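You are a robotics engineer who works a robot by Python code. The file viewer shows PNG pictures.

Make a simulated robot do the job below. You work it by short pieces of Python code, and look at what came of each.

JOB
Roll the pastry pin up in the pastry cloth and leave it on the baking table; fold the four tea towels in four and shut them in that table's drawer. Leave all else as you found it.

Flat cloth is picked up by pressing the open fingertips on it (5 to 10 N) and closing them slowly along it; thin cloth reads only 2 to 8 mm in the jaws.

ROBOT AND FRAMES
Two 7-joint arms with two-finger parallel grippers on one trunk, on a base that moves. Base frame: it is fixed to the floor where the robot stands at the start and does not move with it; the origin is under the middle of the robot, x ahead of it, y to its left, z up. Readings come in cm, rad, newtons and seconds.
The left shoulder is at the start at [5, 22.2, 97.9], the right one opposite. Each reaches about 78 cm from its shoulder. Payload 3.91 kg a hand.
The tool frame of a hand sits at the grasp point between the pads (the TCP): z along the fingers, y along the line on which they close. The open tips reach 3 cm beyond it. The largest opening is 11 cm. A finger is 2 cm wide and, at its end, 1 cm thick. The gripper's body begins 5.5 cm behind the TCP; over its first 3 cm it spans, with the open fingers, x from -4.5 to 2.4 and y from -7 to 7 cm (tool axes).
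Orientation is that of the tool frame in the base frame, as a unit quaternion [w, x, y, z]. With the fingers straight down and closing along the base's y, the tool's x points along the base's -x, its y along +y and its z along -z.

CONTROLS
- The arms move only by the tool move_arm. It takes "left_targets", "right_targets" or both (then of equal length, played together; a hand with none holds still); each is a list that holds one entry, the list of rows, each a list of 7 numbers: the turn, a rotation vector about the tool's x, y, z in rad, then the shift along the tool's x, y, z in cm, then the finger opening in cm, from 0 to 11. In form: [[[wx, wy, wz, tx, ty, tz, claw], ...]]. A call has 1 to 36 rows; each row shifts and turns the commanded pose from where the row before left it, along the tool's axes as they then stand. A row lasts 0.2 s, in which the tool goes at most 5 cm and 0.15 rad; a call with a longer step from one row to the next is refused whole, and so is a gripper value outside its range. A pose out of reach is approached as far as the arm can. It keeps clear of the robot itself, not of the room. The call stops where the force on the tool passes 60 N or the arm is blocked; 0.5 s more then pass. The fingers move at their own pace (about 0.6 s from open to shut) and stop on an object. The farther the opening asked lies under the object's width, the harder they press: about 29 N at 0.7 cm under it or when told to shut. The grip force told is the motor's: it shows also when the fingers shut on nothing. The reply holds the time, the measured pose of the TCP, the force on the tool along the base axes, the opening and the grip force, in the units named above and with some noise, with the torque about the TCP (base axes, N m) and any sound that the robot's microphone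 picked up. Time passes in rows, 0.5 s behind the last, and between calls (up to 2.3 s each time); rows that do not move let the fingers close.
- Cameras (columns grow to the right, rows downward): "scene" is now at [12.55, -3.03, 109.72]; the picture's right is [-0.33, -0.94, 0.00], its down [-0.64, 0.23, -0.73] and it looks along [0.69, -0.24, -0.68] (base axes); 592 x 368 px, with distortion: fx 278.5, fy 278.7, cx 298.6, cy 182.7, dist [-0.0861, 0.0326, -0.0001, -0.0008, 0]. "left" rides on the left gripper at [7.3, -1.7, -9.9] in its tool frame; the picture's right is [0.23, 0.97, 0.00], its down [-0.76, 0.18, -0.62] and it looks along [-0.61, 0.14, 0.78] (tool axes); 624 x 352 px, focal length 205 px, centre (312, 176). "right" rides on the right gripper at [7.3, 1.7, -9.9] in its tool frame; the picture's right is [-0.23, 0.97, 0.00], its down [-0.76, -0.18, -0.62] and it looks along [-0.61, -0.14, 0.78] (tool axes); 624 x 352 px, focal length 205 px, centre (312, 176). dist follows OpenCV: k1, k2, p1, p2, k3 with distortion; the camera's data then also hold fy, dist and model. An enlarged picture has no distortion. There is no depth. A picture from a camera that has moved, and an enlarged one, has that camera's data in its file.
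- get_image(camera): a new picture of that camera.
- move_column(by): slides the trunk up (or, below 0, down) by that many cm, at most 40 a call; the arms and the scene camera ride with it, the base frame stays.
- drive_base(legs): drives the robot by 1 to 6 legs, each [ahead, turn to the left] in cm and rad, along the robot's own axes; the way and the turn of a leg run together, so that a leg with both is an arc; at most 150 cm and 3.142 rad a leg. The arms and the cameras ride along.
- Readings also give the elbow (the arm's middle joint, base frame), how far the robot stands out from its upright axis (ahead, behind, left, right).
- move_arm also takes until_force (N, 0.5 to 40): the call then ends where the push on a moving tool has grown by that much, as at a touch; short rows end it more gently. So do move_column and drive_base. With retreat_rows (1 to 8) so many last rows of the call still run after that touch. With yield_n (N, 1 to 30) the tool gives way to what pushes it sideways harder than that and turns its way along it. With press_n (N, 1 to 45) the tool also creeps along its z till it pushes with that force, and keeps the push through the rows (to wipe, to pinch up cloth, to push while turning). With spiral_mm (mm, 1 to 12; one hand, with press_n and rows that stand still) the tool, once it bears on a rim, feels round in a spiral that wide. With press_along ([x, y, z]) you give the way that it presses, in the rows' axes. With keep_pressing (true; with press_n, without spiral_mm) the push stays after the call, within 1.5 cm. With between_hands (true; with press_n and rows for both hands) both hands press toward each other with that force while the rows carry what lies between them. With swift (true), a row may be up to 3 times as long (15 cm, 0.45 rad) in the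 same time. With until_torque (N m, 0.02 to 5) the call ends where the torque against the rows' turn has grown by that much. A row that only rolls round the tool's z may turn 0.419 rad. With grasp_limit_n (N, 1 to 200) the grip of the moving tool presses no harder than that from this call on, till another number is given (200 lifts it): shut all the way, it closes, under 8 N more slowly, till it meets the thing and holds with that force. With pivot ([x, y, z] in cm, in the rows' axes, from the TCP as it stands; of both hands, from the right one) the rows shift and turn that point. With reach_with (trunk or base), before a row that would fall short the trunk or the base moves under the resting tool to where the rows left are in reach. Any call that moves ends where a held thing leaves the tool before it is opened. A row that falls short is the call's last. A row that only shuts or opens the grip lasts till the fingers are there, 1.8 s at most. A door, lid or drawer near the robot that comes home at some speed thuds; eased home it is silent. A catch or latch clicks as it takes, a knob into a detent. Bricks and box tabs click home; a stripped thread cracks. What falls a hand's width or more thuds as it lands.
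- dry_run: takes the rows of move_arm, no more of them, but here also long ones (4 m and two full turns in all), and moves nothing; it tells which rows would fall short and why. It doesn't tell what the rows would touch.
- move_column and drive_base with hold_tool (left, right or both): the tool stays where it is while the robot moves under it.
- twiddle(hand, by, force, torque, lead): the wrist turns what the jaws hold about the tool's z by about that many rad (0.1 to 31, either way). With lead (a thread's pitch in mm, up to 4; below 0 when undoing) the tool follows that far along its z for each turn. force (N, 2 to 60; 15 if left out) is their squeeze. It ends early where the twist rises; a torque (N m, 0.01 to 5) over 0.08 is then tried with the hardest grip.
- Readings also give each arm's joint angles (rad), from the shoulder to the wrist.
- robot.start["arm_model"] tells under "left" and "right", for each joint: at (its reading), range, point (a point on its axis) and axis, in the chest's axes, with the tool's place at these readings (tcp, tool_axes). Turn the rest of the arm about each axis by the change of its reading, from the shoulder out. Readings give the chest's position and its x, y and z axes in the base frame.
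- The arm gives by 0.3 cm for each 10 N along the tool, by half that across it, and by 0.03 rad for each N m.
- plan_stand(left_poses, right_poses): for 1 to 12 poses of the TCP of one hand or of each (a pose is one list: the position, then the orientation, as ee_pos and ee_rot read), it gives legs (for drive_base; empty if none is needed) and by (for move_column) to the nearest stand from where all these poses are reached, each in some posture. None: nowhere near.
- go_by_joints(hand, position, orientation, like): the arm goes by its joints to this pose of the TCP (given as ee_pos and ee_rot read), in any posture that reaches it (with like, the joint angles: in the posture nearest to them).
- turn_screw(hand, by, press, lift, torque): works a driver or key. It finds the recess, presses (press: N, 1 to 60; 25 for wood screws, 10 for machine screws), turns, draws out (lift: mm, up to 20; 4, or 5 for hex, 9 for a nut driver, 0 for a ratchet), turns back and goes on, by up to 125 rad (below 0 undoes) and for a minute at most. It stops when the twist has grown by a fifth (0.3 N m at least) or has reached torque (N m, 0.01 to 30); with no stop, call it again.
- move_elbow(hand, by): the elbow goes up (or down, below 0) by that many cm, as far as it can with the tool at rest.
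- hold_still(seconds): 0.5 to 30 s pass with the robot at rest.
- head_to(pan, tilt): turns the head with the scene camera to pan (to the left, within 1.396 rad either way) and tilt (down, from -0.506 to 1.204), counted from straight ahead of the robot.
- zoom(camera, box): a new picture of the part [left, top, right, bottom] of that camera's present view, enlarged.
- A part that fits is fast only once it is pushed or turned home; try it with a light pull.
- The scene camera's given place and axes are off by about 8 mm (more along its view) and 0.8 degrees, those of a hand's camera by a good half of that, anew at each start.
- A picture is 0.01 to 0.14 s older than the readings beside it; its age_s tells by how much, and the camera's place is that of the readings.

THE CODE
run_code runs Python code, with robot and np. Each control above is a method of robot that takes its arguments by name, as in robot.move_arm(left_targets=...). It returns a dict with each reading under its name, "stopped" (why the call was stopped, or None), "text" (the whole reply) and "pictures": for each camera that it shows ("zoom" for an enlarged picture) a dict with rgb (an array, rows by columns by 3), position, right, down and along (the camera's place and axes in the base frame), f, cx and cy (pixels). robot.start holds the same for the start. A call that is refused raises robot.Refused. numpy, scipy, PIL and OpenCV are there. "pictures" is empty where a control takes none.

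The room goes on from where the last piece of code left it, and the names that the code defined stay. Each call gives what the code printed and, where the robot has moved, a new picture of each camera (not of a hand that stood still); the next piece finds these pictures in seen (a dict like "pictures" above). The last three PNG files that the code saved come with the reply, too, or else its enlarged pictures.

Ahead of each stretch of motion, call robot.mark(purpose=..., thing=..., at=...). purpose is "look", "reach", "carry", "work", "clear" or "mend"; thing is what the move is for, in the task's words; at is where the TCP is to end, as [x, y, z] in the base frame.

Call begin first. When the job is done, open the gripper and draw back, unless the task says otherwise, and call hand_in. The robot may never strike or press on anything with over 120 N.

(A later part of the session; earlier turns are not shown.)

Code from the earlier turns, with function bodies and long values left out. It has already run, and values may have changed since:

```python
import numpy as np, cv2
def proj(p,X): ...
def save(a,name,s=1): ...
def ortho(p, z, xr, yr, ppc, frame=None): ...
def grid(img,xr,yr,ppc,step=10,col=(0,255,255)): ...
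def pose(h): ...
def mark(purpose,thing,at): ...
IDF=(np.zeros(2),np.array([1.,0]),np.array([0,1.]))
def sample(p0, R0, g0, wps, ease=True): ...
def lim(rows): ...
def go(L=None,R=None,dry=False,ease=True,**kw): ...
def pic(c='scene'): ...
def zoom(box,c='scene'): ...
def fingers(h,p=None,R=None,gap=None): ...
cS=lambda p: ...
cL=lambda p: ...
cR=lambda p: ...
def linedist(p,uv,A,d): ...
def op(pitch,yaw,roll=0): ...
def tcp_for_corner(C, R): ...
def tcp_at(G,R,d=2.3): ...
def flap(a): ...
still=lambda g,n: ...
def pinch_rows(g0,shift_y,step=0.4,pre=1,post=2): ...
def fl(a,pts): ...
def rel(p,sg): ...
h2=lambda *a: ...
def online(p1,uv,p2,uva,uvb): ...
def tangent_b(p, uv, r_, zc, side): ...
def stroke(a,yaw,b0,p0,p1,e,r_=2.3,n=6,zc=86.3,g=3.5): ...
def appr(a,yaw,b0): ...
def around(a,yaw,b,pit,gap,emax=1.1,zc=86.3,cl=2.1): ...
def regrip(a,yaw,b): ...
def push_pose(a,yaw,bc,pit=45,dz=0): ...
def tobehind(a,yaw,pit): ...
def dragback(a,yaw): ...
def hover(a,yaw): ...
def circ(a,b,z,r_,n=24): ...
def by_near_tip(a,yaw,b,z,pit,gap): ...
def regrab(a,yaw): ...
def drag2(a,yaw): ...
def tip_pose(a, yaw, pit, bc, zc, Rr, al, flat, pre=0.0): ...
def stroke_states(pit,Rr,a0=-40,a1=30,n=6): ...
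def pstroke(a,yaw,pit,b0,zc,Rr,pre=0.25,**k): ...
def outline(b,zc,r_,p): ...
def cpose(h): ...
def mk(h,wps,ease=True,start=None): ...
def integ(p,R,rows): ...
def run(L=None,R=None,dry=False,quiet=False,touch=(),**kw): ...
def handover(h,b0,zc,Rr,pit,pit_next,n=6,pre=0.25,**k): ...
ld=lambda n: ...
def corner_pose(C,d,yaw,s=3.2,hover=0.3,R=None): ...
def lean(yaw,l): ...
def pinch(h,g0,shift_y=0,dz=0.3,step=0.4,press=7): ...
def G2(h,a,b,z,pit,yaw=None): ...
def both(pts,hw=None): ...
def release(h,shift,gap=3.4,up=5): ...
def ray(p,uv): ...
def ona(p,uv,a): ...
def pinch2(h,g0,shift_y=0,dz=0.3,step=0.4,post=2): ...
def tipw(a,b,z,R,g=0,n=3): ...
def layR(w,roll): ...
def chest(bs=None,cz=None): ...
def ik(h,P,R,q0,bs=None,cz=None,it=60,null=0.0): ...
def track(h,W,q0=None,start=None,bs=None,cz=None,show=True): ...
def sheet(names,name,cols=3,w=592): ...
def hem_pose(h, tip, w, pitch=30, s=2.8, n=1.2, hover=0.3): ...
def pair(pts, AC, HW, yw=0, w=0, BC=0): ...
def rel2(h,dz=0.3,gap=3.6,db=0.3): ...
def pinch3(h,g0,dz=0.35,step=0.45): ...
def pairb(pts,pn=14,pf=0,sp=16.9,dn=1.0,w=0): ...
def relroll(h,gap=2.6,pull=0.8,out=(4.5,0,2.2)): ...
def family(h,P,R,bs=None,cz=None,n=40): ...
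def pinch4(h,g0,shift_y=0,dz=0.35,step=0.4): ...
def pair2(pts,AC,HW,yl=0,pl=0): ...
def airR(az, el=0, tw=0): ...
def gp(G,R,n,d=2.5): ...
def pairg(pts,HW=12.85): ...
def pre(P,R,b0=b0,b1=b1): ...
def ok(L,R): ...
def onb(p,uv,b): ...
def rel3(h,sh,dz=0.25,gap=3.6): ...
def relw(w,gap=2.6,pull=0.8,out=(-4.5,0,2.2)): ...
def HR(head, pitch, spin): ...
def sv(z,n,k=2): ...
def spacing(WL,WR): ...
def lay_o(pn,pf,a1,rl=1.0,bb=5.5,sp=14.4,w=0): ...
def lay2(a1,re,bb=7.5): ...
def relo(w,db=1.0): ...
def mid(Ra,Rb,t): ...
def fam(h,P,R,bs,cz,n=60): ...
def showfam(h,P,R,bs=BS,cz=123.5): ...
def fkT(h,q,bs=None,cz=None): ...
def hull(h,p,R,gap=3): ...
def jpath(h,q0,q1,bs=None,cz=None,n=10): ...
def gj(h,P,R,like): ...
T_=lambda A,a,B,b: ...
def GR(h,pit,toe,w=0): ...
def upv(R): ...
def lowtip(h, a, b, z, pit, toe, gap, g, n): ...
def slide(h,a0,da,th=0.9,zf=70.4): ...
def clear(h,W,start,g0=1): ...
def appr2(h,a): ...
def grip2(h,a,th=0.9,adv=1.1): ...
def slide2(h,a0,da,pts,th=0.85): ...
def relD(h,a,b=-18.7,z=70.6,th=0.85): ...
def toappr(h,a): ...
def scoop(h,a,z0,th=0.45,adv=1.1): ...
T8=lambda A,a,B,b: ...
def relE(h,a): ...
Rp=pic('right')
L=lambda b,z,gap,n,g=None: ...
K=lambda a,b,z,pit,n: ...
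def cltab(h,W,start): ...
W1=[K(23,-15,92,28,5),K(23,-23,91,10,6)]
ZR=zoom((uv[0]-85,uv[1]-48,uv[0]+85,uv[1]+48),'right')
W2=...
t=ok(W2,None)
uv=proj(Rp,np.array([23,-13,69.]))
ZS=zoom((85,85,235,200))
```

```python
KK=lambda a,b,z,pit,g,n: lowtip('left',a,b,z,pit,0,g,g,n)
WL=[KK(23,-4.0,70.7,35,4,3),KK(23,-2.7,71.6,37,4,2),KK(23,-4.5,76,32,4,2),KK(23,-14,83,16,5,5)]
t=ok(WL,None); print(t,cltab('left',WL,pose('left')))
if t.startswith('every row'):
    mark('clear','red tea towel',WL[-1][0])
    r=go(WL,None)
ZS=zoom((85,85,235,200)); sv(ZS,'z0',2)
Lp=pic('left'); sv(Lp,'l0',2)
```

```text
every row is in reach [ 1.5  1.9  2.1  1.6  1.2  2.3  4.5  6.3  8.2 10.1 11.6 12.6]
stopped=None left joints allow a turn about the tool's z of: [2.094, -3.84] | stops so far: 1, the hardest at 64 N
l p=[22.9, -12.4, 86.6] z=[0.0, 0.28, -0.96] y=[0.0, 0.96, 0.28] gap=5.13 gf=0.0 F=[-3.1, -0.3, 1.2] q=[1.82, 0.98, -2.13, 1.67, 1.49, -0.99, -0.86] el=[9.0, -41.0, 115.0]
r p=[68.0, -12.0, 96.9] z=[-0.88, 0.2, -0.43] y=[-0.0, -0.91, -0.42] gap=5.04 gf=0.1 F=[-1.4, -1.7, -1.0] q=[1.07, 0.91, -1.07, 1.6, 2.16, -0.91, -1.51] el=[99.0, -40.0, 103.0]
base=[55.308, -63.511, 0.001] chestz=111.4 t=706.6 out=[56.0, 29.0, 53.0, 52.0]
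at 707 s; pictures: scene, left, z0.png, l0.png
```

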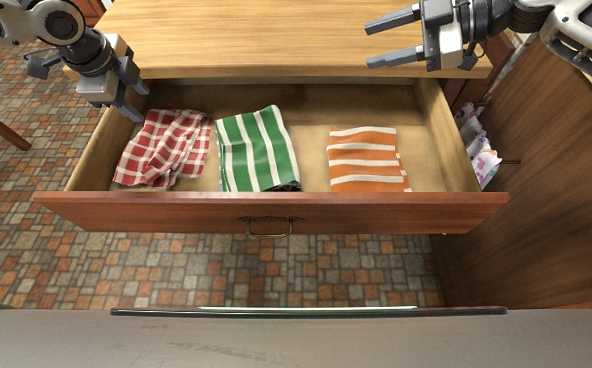

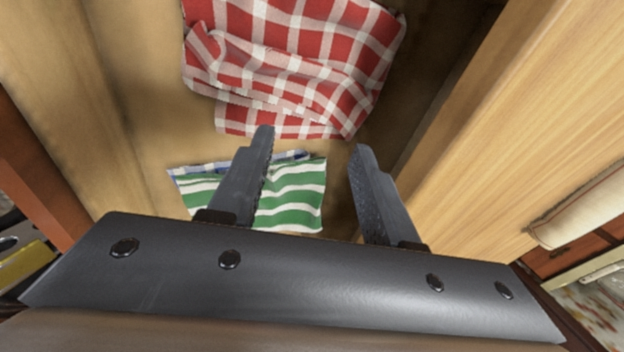

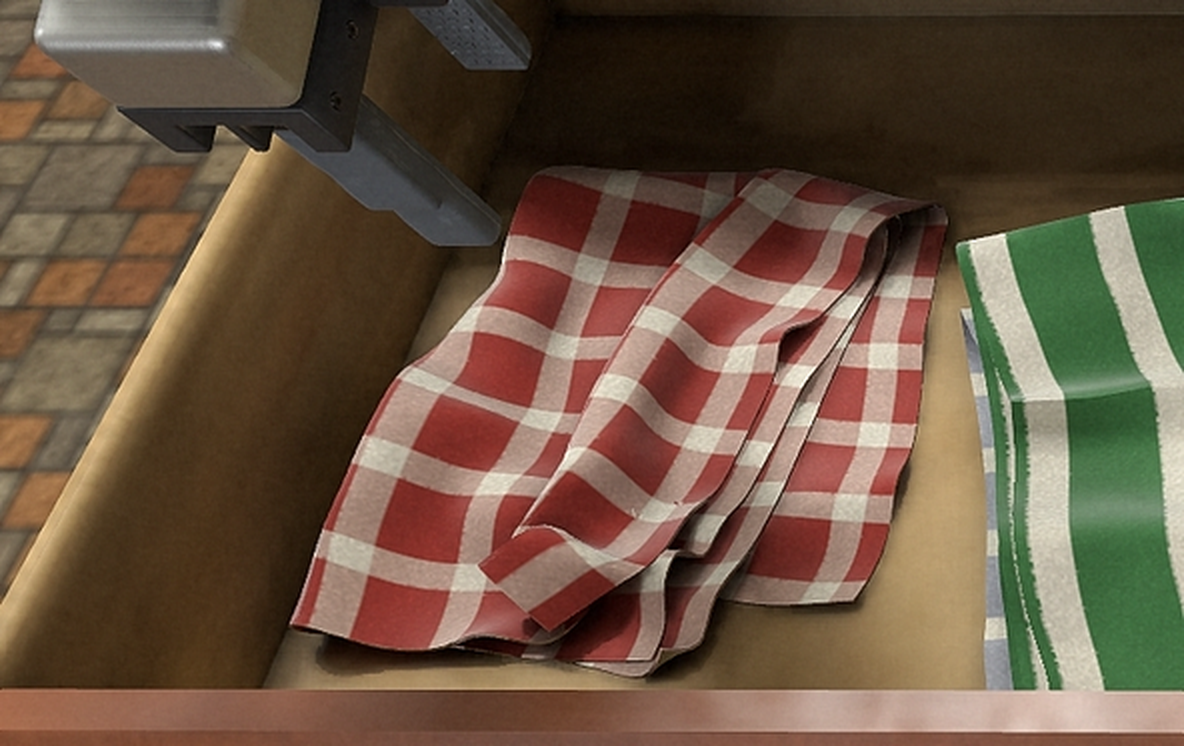

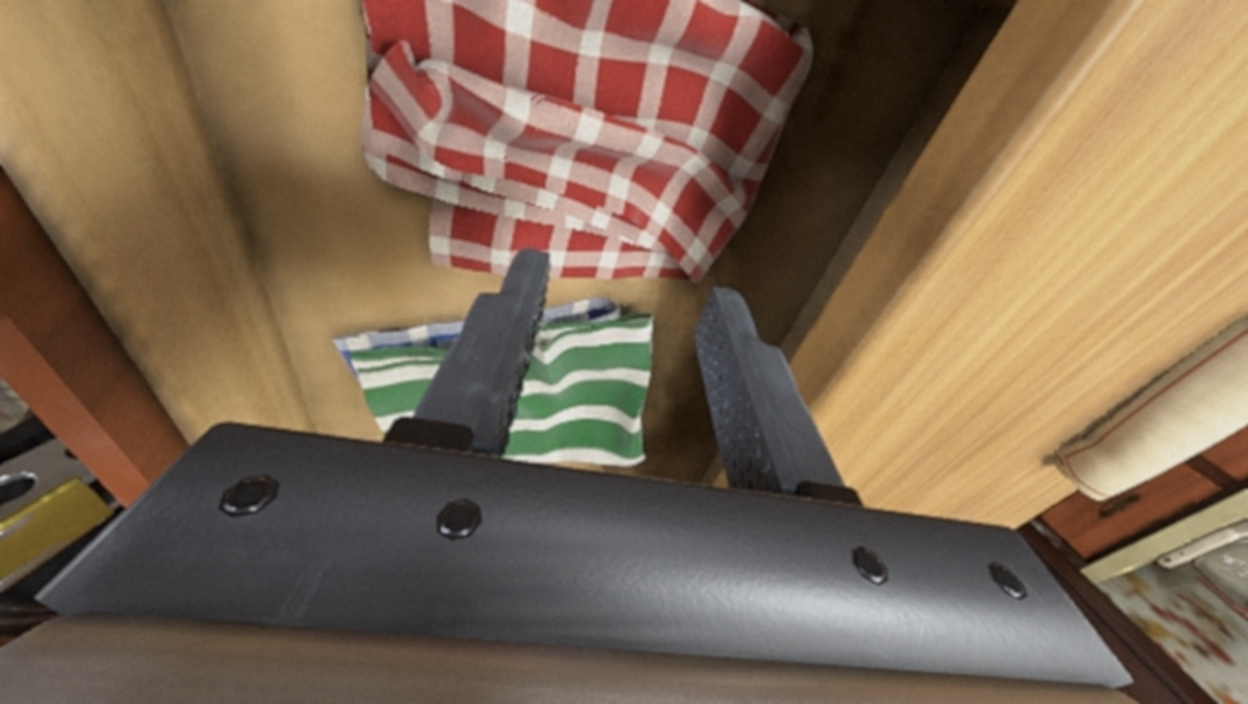

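```python
ZL=zoom((165,0,425,147),'left'); sv(ZL,'l0',2)
save(grid(ortho(ZS,69,(8,38),(-27,3),30,IDF),(8,38),(-27,3),30,2),'o1.png')
Z1_=zoom((140,150,200,192)); sv(Z1_,'z1',2)
for n,a,b in [('top corner',(403,41),(480,567)),('top corner2',(372,82),(547,629)),('floor corner',(433,264),(856,601)),('inner corner',(366,155),(645,676)),('fold R',(699,281),(945,210)),('fold L',(808,32),(535,175))]:
    print(n,T_(Lp,a,ZS,b))
```

```text
top corner [array([ 18.6 , -18.92,  70.92]), array([0.09, 0.09])]
top corner2 [array([ 20.69, -20.55,  69.34]), array([0.06, 0.06])]
floor corner [array([ 30.92, -18.57,  68.03]), array([0.01, 0.01])]
inner corner [array([ 24.24, -21.67,  68.26]), array([0.31, 0.31])]
fold R [array([30.9 ,  1.47, 68.16]), array([0.1, 0.1])]
fold L [array([14.22,  1.12, 70.27]), array([0.15, 0.15])]
at 707 s; pictures: l0.png, o1.png, z1.png
```

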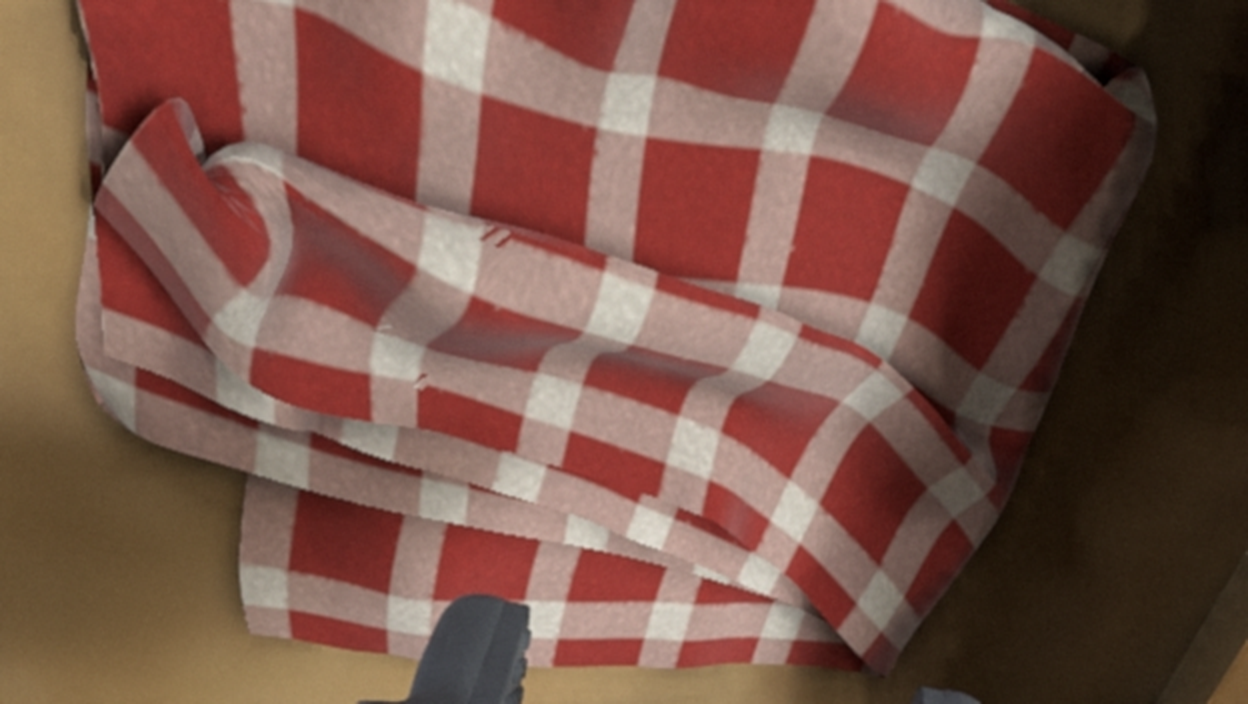

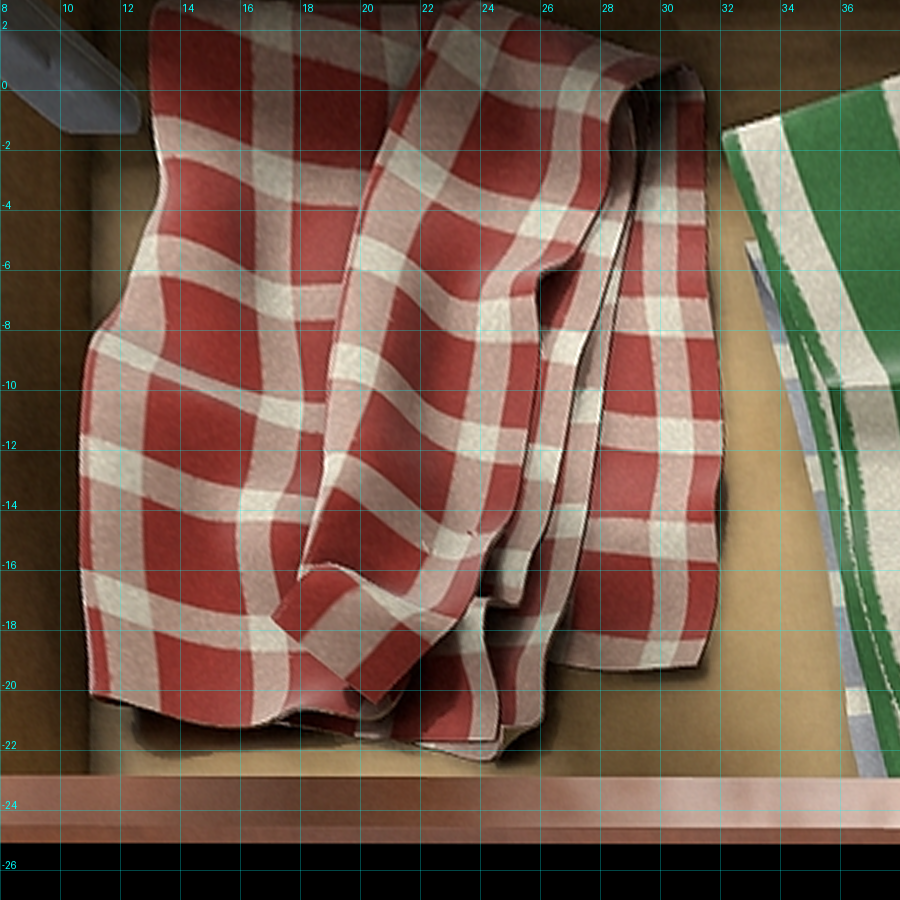

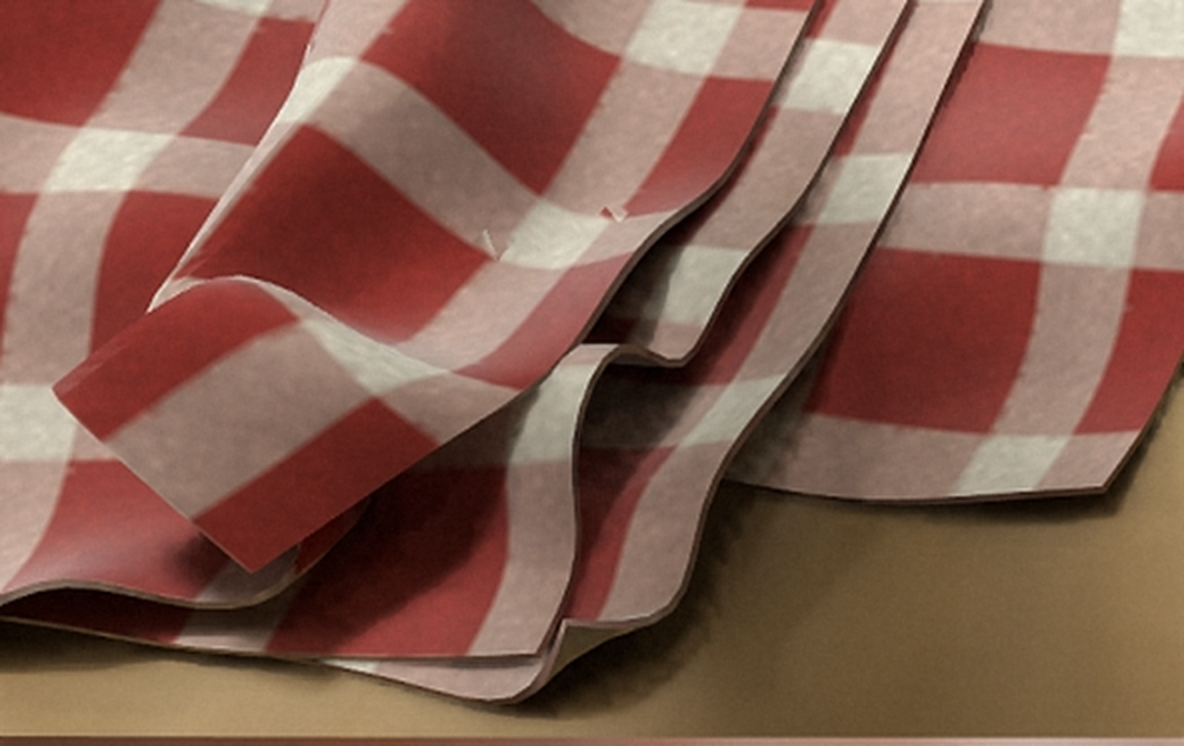

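```python
for n,a,b in [('corner',(98,207),(250,570)),('hem1',(205,345),(440,445)),('hem2',(250,387),(515,390)),('hem3',(372,420),(632,245)),('hem4',(420,430),(668,208)),('hem5',(520,452),(755,105)),('hem6',(562,466),(775,80)),('crest sq',(242,315),(372,365)),('crest left',(265,155),(240,278)),('sq2',(397,355),(560,235)),('sq3',(552,400),(685,35)),('third corner',(105,357),(543,653)),('third wave',(272,418),(598,348)),('second',(140,437),(680,600)),('upper fold end',(178,98),(55,388))]:
    print(n,T_(ZL,a,Z1_,b))
print('raised hem',T_(ZL,(690,512),ZS,(780,345)))
```

```text
corner [array([ 20.85, -20.65,  69.45]), array([0.09, 0.09])]
hem1 [array([ 22.99, -18.94,  69.8 ]), array([0.12, 0.12])]
hem2 [array([ 23.73, -18.1 ,  69.81]), array([0.11, 0.11])]
hem3 [array([ 24.32, -15.46,  69.26]), array([0.04, 0.04])]
hem4 [array([ 24.47, -14.43,  68.85]), array([0.16, 0.16])]
hem5 [array([ 24.85, -11.95,  68.1 ]), array([0.31, 0.31])]
hem6 [array([ 24.98, -11.02,  67.88]), array([0.61, 0.61])]
crest sq [array([ 22.14, -18.12,  70.39]), array([0.1, 0.1])]
crest left [array([ 19.63, -17.13,  70.32]), array([0.46, 0.46])]
sq2 [array([ 22.96, -14.89,  68.68]), array([0.02, 0.02])]
sq3 [array([ 23.56, -11.08,  68.22]), array([0.05, 0.05])]
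third corner [array([ 24.11, -21.11,  68.11]), array([0.04, 0.04])]
third wave [array([ 24.5 , -17.54,  69.72]), array([0.07, 0.07])]
second [array([ 25.78, -20.53,  68.35]), array([0.04, 0.04])]
upper fold end [array([ 18.58, -18.89,  70.99]), array([0.09, 0.09])]
raised hem [array([25.84, -6.94, 68.89]), array([0.03, 0.03])]
at 707 s; pictures: none, as the robot has not moved
```

```python
R0=GR('left',0,0)
V=lambda a,b,z,g,n,R=None: tipw(a,b,z,R0 if R is None else R,g,n)
WL=[V(22.8,-17.6,73,4.4,5),V(22.8,-17.9,68.75,4.2,4),V(22.8,-17.9,68.75,0.75,7),V(22.8,-17.9,68.75,0,1),V(22.8,-17.9,68.75,0,1)]
t=ok(WL,None); print(t,lim(mk('left',WL)),np.min(clear('left',WL,pose('left')),0))
if t.startswith('every row'):
    mark('mend','red tea towel',WL[-1][0])
    r=go(WL,None)
ZL=zoom((200,60,440,200),'left'); sv(ZL,'l0',2)
ZS=zoom((85,85,235,200)); sv(ZS,'z0',2)
```

```text
every row is in reach (18, 2.89, 0.077) [ 4.5  4.1 77.2]
stopped=None left joints allow a turn about the tool's z of: [1.92, -4.014] | stops so far: 1, the hardest at 64 N
l p=[22.8, -17.9, 71.8] z=[-0.0, 0.0, -1.0] y=[-0.01, 1.0, 0.0] gap=0.31 gf=29.0 F=[-1.1, -1.3, 1.9] q=[1.47, 0.86, -2.14, 1.45, 1.58, -0.92, -0.95] el=[11.0, -38.0, 108.0]
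r p=[68.0, -12.0, 97.0] z=[-0.88, 0.2, -0.43] y=[0.0, -0.91, -0.42] gap=5.04 gf=0.0 F=[-1.4, -1.6, -1.0] q=[1.07, 0.91, -1.07, 1.6, 2.16, -0.91, -1.51] el=[99.0, -40.0, 103.0]
base=[55.308, -63.511, 0.001] chestz=111.4 t=710.8 out=[56.0, 29.0, 51.0, 52.0]
at 711 s; pictures: scene, left, l0.png, z0.png
```

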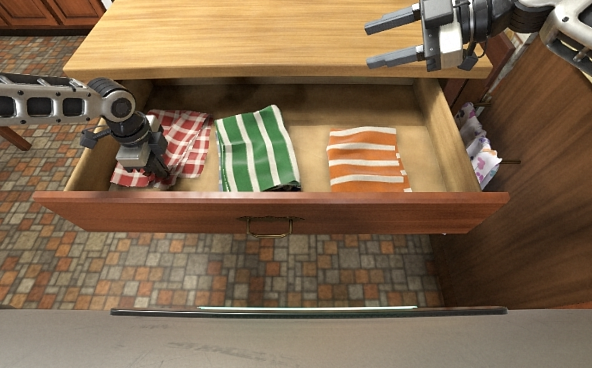

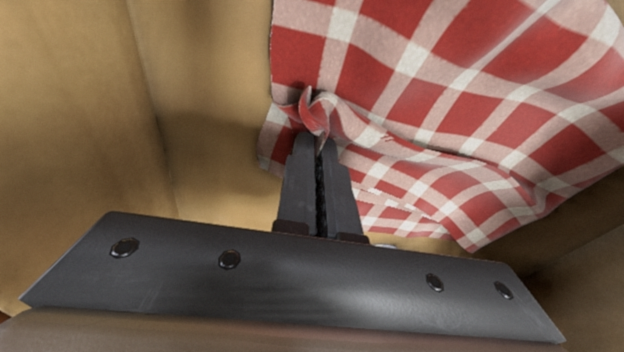

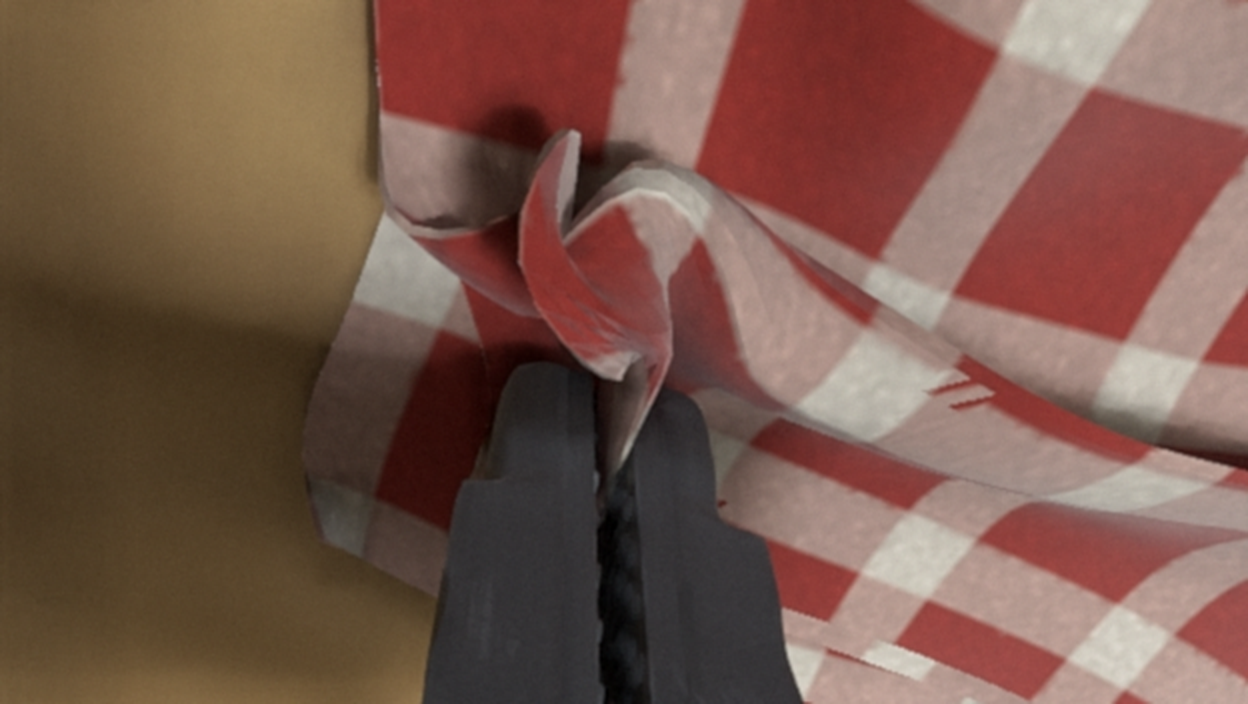

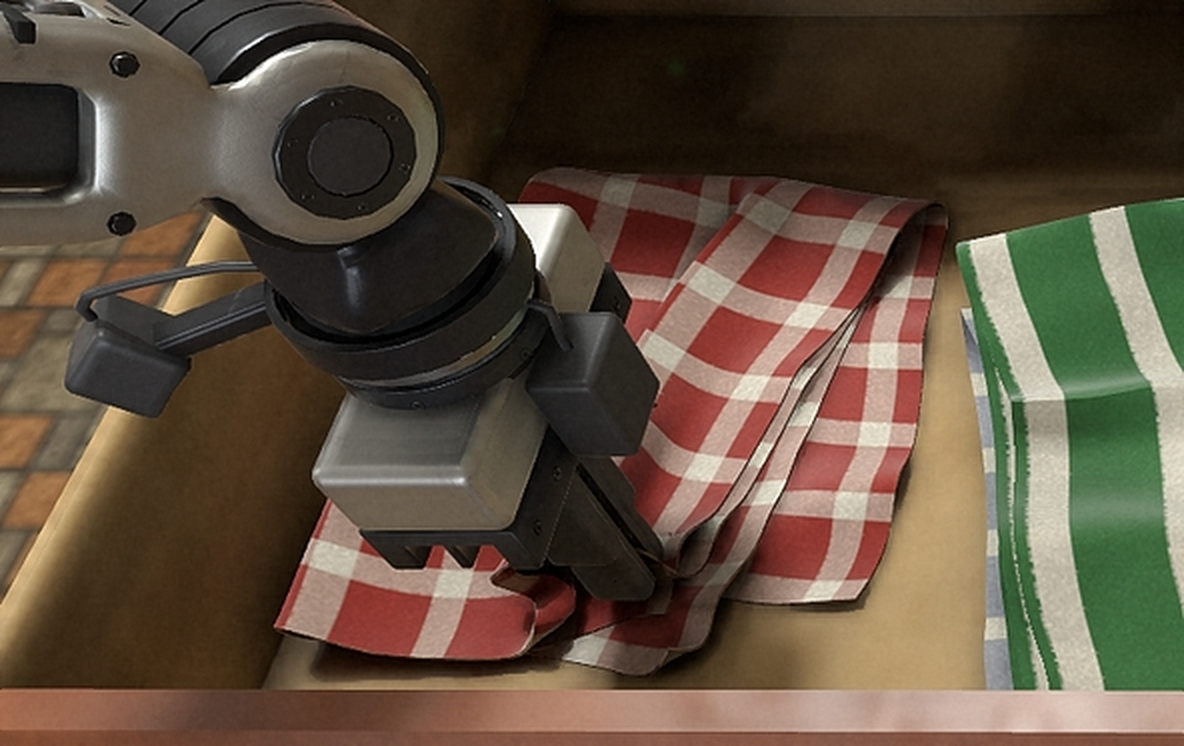

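```python
WL=[V(24,-18.0,69.8,0,2),V(28.3,-18.0,69.9,0,5)]
mark('mend','red tea towel',WL[-1][0])
r=go(WL,None)
sv(pic('left'),'l0',2)
ZS=zoom((85,85,235,200)); sv(ZS,'z0',2)
```

```text
stopped=None left joints allow a turn about the tool's z of: [2.094, -3.665] | stops so far: 1, the hardest at 64 N
l p=[28.4, -18.0, 72.9] z=[0.0, -0.0, -1.0] y=[0.0, 1.0, -0.0] gap=0.31 gf=28.9 F=[-2.2, -1.3, -0.5] q=[1.48, 0.77, -2.12, 1.52, 1.53, -0.96, -0.8] el=[13.0, -36.0, 108.0]
r p=[68.0, -12.0, 96.9] z=[-0.88, 0.2, -0.43] y=[0.0, -0.91, -0.42] gap=5.04 gf=0.0 F=[-1.4, -1.6, -1.1] q=[1.07, 0.91, -1.07, 1.6, 2.16, -0.91, -1.51] el=[99.0, -40.0, 103.0]
base=[55.308, -63.511, 0.001] chestz=111.4 t=712.6 out=[56.0, 29.0, 49.0, 52.0]
at 713 s; pictures: scene, left, l0.png, z0.png
```

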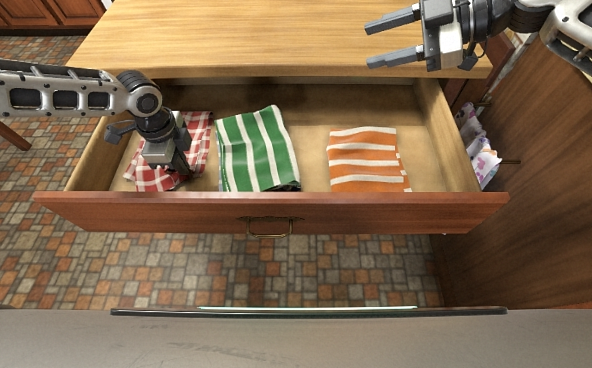

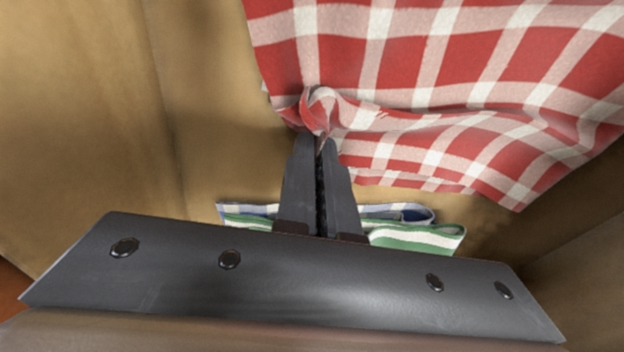

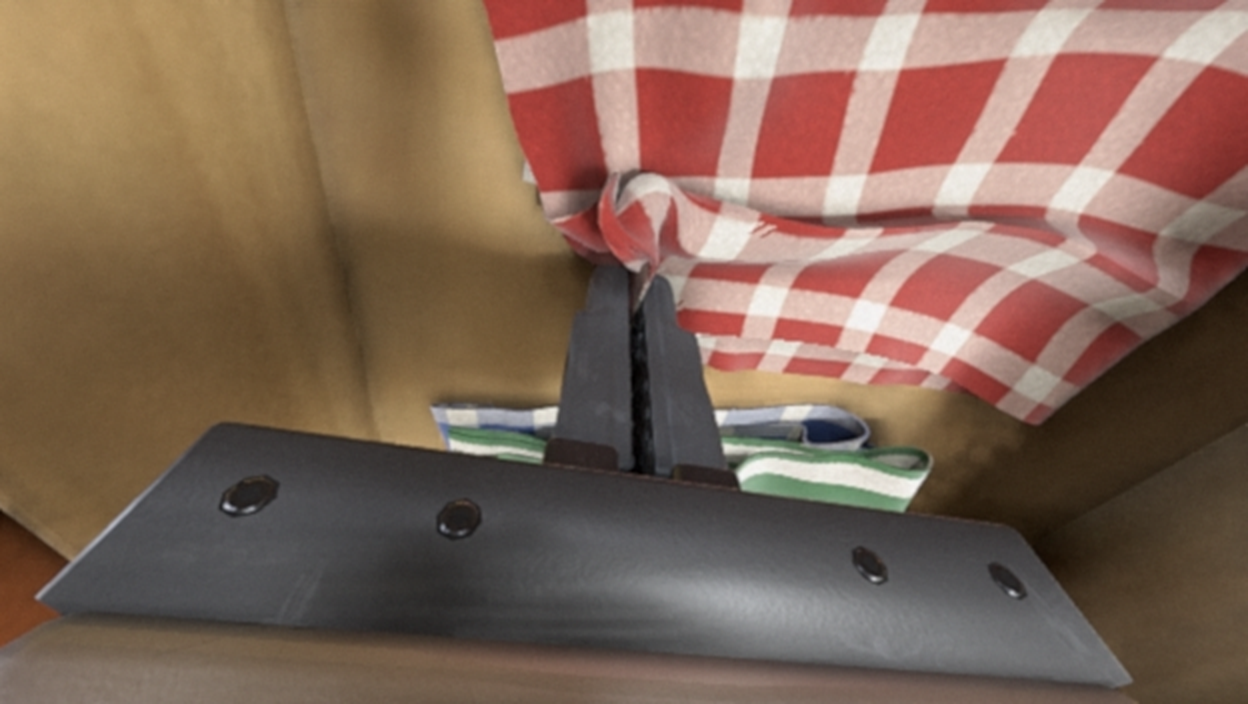

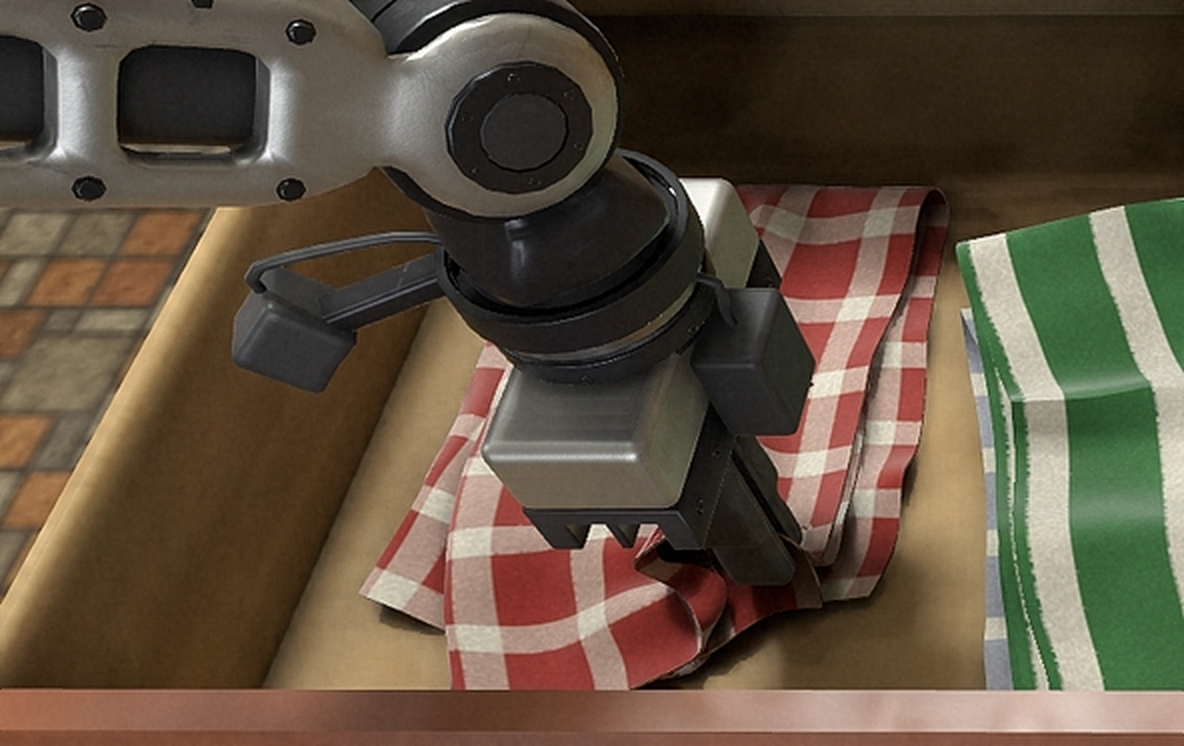

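```python
WL=[V(26,-17,74,0,3),V(22,-14.5,78,0,4)]
t=ok(WL,None); print(t)
mark('mend','red tea towel',WL[-1][0])
r=go(WL,None)
sv(pic('left'),'l0',2)
ZS=zoom((85,85,235,200)); sv(ZS,'z0',2)
uv=proj(Rp,np.array([23,-12,73.])); ZR=zoom((uv[0]-70,0,uv[0]+70,80),'right'); sv(ZR,'r0',1.8)
```

```text
every row is in reach
stopped=None left joints allow a turn about the tool's z of: [1.92, -4.014] | stops so far: 1, the hardest at 64 N
l p=[21.9, -14.6, 81.0] z=[0.0, -0.0, -1.0] y=[0.0, 1.0, -0.0] gap=0.31 gf=29.2 F=[-0.3, -1.0, -0.4] q=[1.63, 0.89, -2.06, 1.44, 1.68, -1.14, -1.06] el=[11.0, -38.0, 112.0]
r p=[68.0, -12.0, 97.0] z=[-0.88, 0.2, -0.43] y=[0.0, -0.91, -0.42] gap=5.04 gf=0.0 F=[-1.4, -1.6, -1.1] q=[1.07, 0.91, -1.07, 1.6, 2.16, -0.91, -1.51] el=[99.0, -40.0, 103.0]
base=[55.308, -63.511, 0.001] chestz=111.4 t=714.4 out=[56.0, 29.0, 51.0, 52.0]
at 715 s; pictures: scene, left, l0.png, z0.png, r0.png
```

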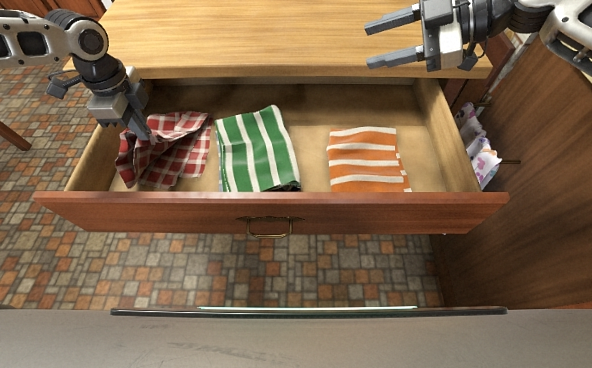

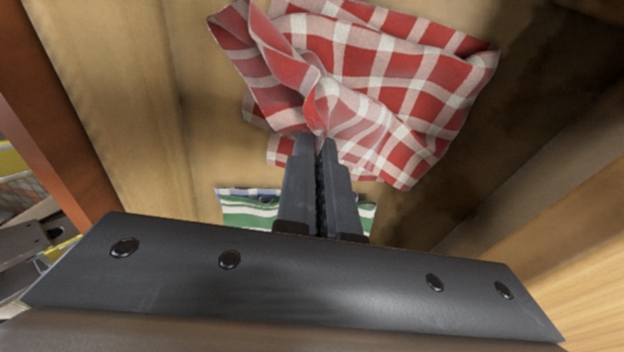

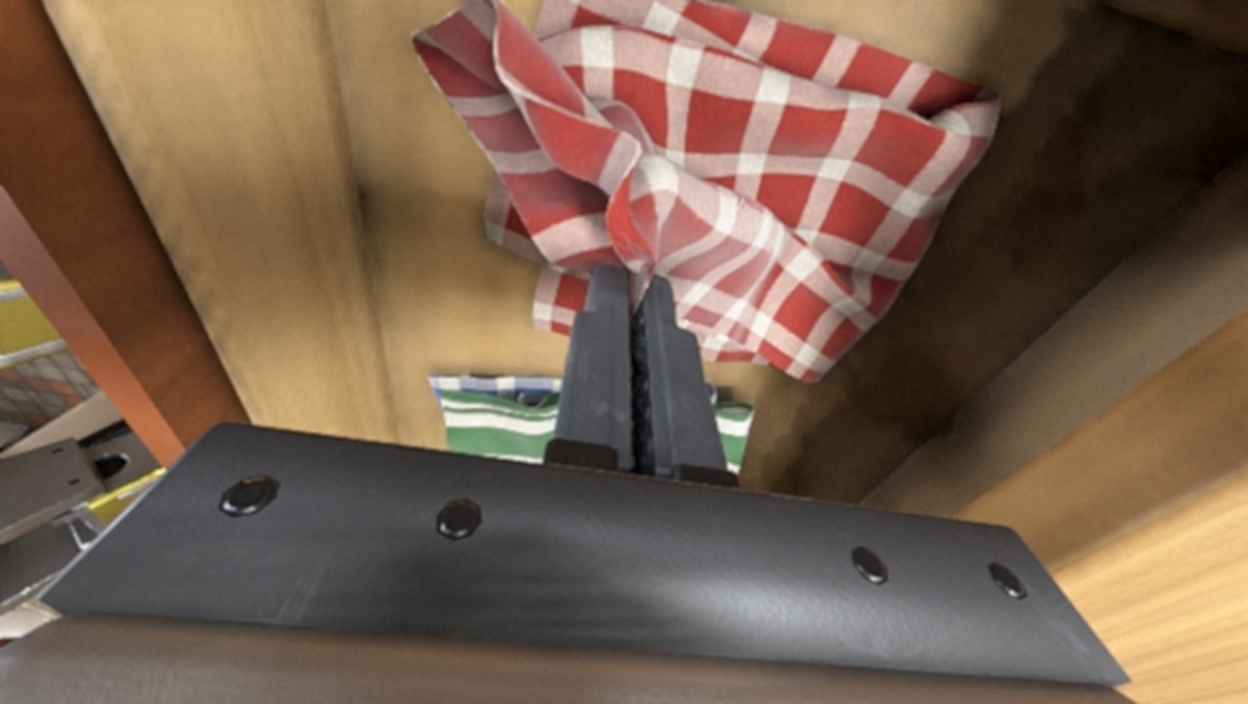

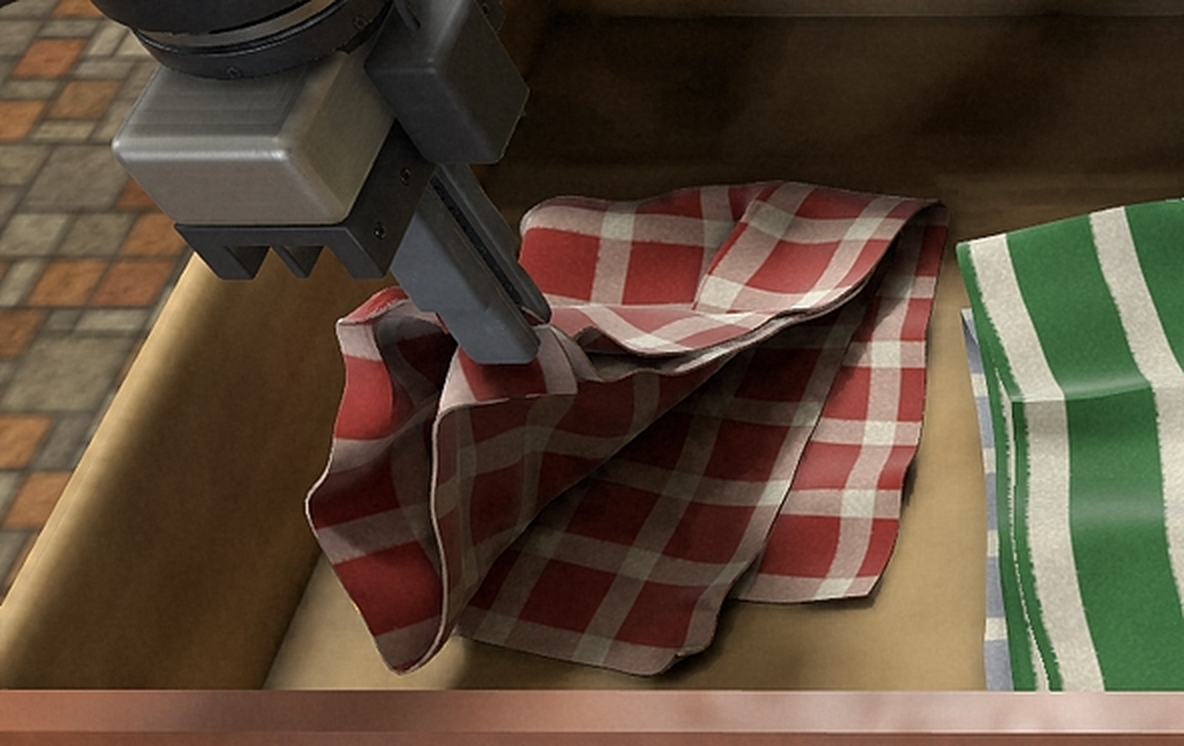

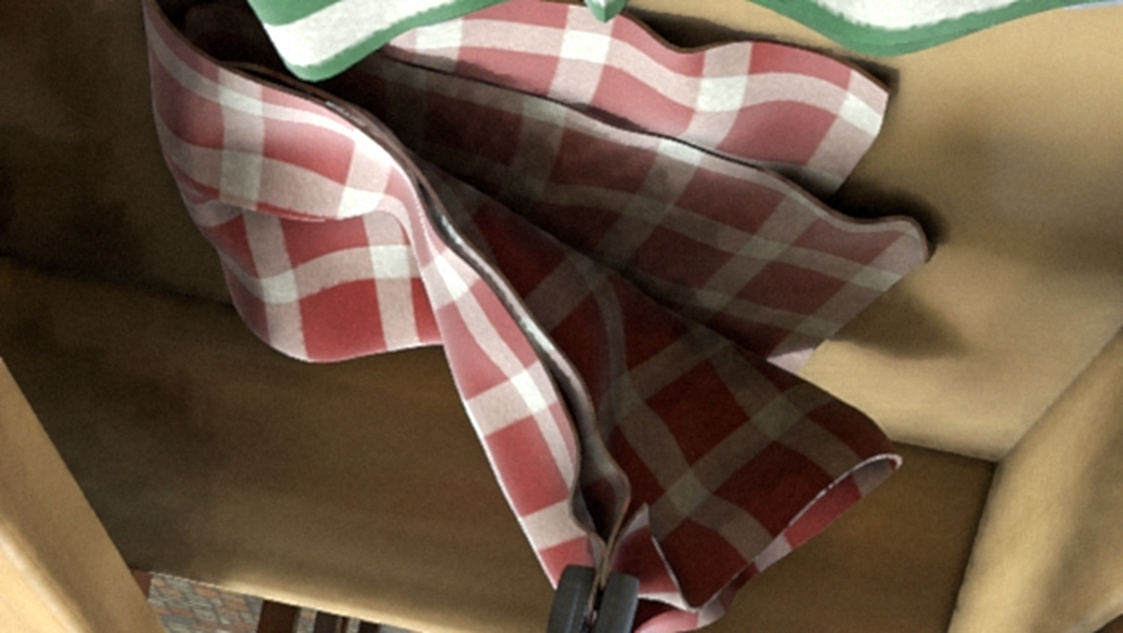

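```python
WL=[V(20.5,-15.6,75.3,0,3),V(23.5,-17,72.6,0,3),V(28,-18,70.0,0,4)]
mark('mend','red tea towel',WL[-1][0])
r=go(WL,None)
sv(pic('left'),'l0',2)
ZS=zoom((85,85,235,200)); sv(ZS,'z0',2)
uv=proj(Rp,np.array([23,-12,73.])); ZR=zoom((uv[0]-70,0,uv[0]+70,80),'right'); sv(ZR,'r0',1.8)
```

```text
stopped=None left joints allow a turn about the tool's z of: [2.094, -3.665] | stops so far: 1, the hardest at 64 N
l p=[28.0, -18.0, 73.0] z=[0.0, 0.0, -1.0] y=[0.0, 1.0, 0.0] gap=0.31 gf=29.0 F=[-2.4, -1.0, 0.3] q=[1.49, 0.79, -2.12, 1.53, 1.52, -0.96, -0.8] el=[13.0, -36.0, 108.0]
r p=[68.0, -12.0, 97.0] z=[-0.88, 0.2, -0.43] y=[-0.0, -0.91, -0.42] gap=5.04 gf=0.1 F=[-1.2, -1.9, -1.0] q=[1.07, 0.91, -1.07, 1.6, 2.16, -0.91, -1.51] el=[99.0, -40.0, 103.0]
base=[55.308, -63.511, 0.001] chestz=111.3 t=717.3 out=[56.0, 29.0, 49.0, 52.0]
at 717 s; pictures: scene, left, l0.png, z0.png, r0.png
```

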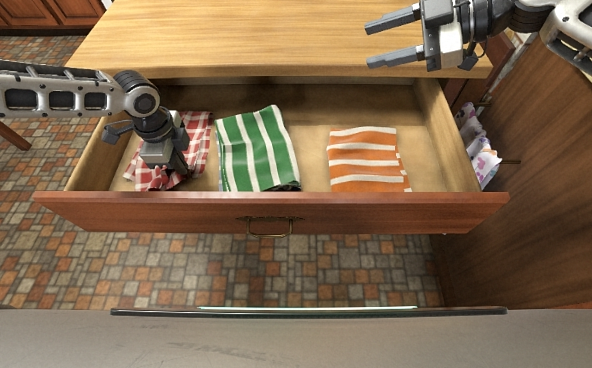

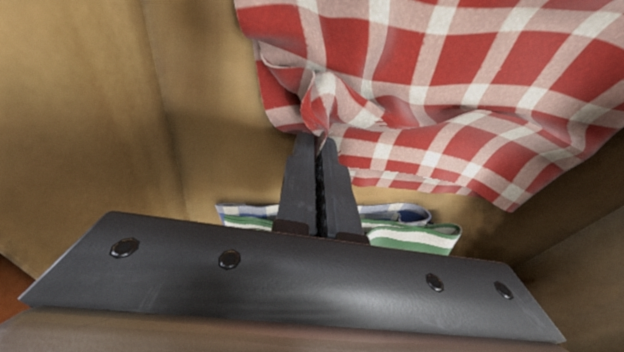

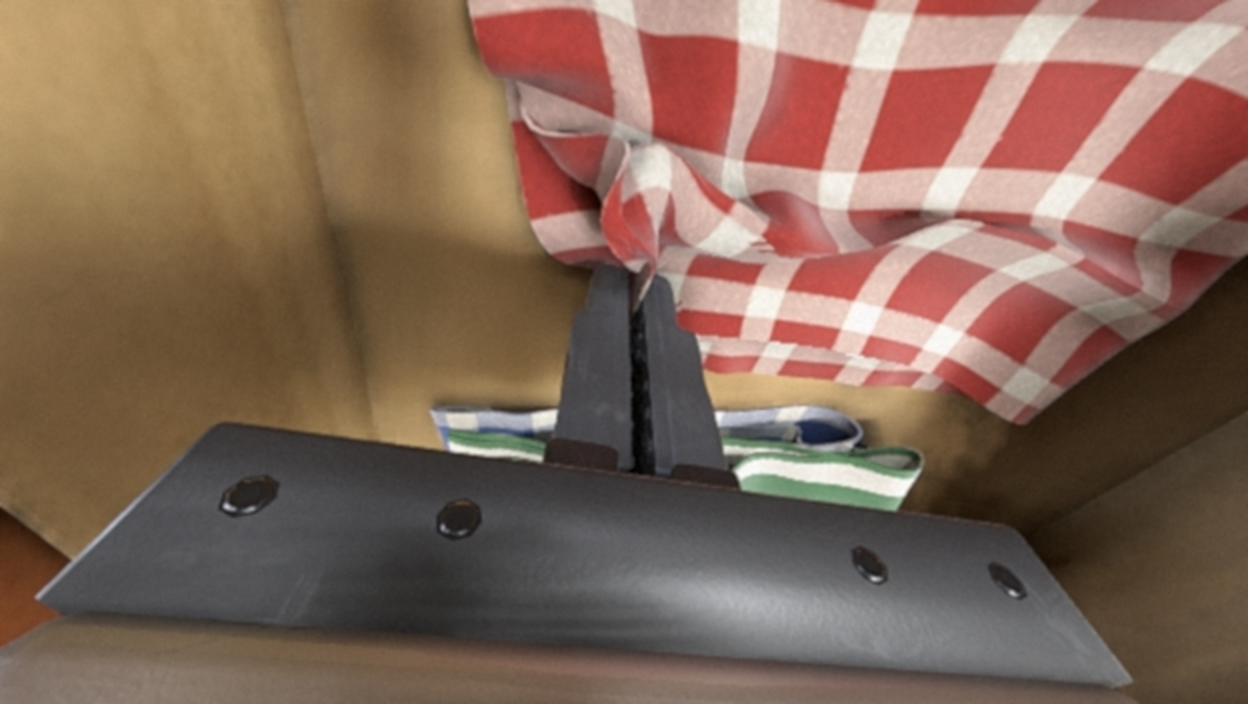

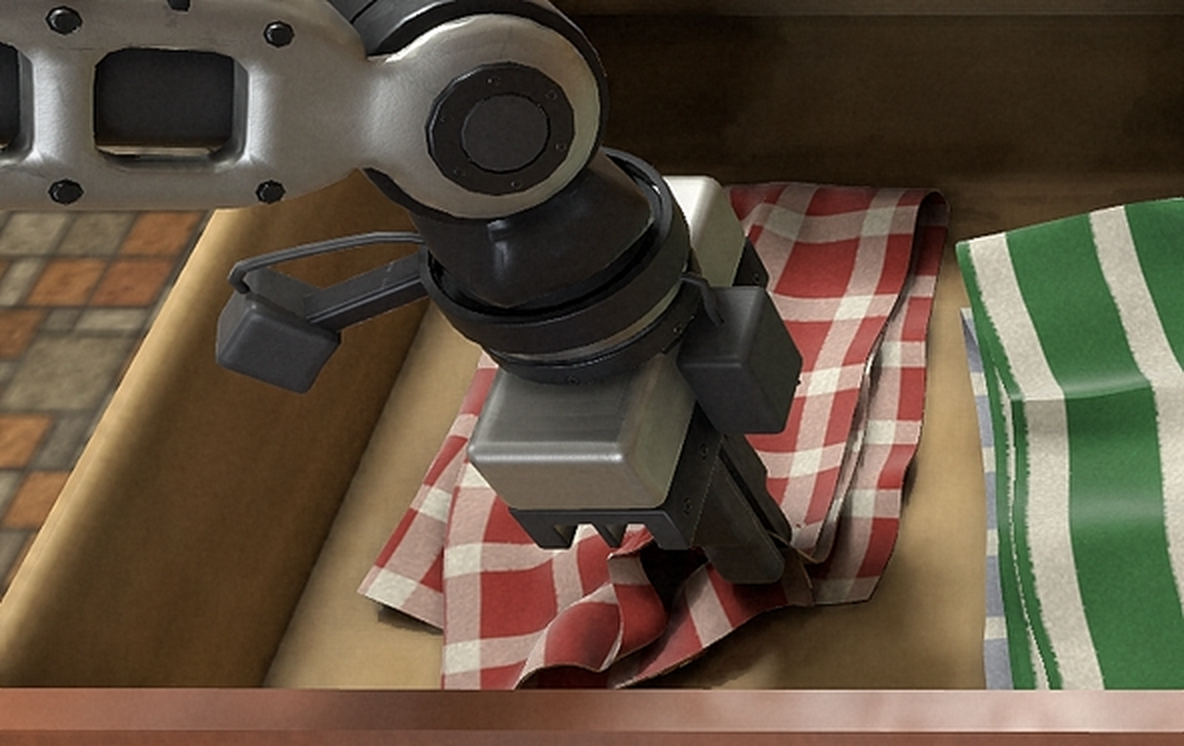

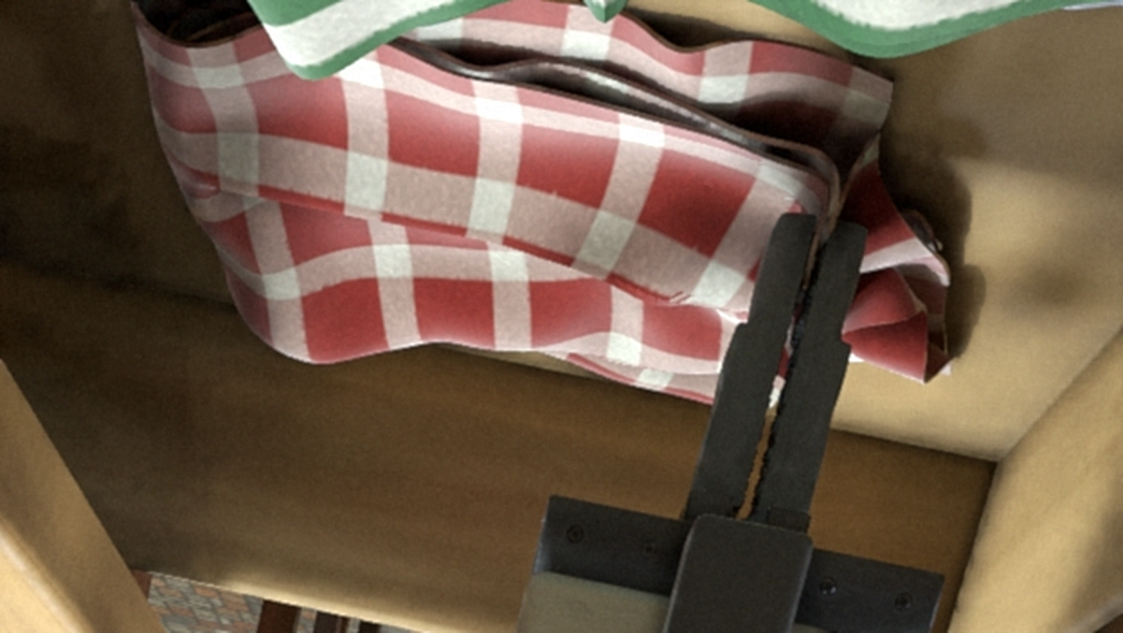

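```python
WL=[V(28.2,-18.1,69.9,4.0,3),V(28,-18,73,4.0,2),V(26,-14,81,4.5,3)]
mark('clear','red tea towel',WL[-1][0])
r=go(WL,None)
Lp=pic('left'); sv(Lp,'l0',2)
ZS=zoom((85,85,235,200)); sv(ZS,'z0',2)
save(grid(ortho(ZS,69,(8,38),(-27,3),30,IDF),(8,38),(-27,3),30,2),'o1.png')
```

```text
stopped=None left joints allow a turn about the tool's z of: [1.92, -4.014] | stops so far: 1, the hardest at 64 N
l p=[26.0, -14.0, 84.1] z=[-0.0, -0.0, -1.0] y=[0.0, 1.0, -0.0] gap=4.60 gf=0.0 F=[-0.4, -1.9, -0.1] q=[1.7, 0.82, -2.06, 1.49, 1.7, -1.2, -0.95] el=[12.0, -37.0, 113.0]
r p=[68.0, -12.0, 97.0] z=[-0.88, 0.2, -0.43] y=[0.0, -0.91, -0.42] gap=5.04 gf=0.0 F=[-1.1, -1.5, -1.4] q=[1.07, 0.91, -1.07, 1.6, 2.16, -0.9, -1.51] el=[99.0, -40.0, 103.0]
base=[55.308, -63.511, 0.001] chestz=111.4 t=719.5 out=[56.0, 29.0, 50.0, 52.0]
at 720 s; pictures: scene, left, l0.png, z0.png, o1.png
```

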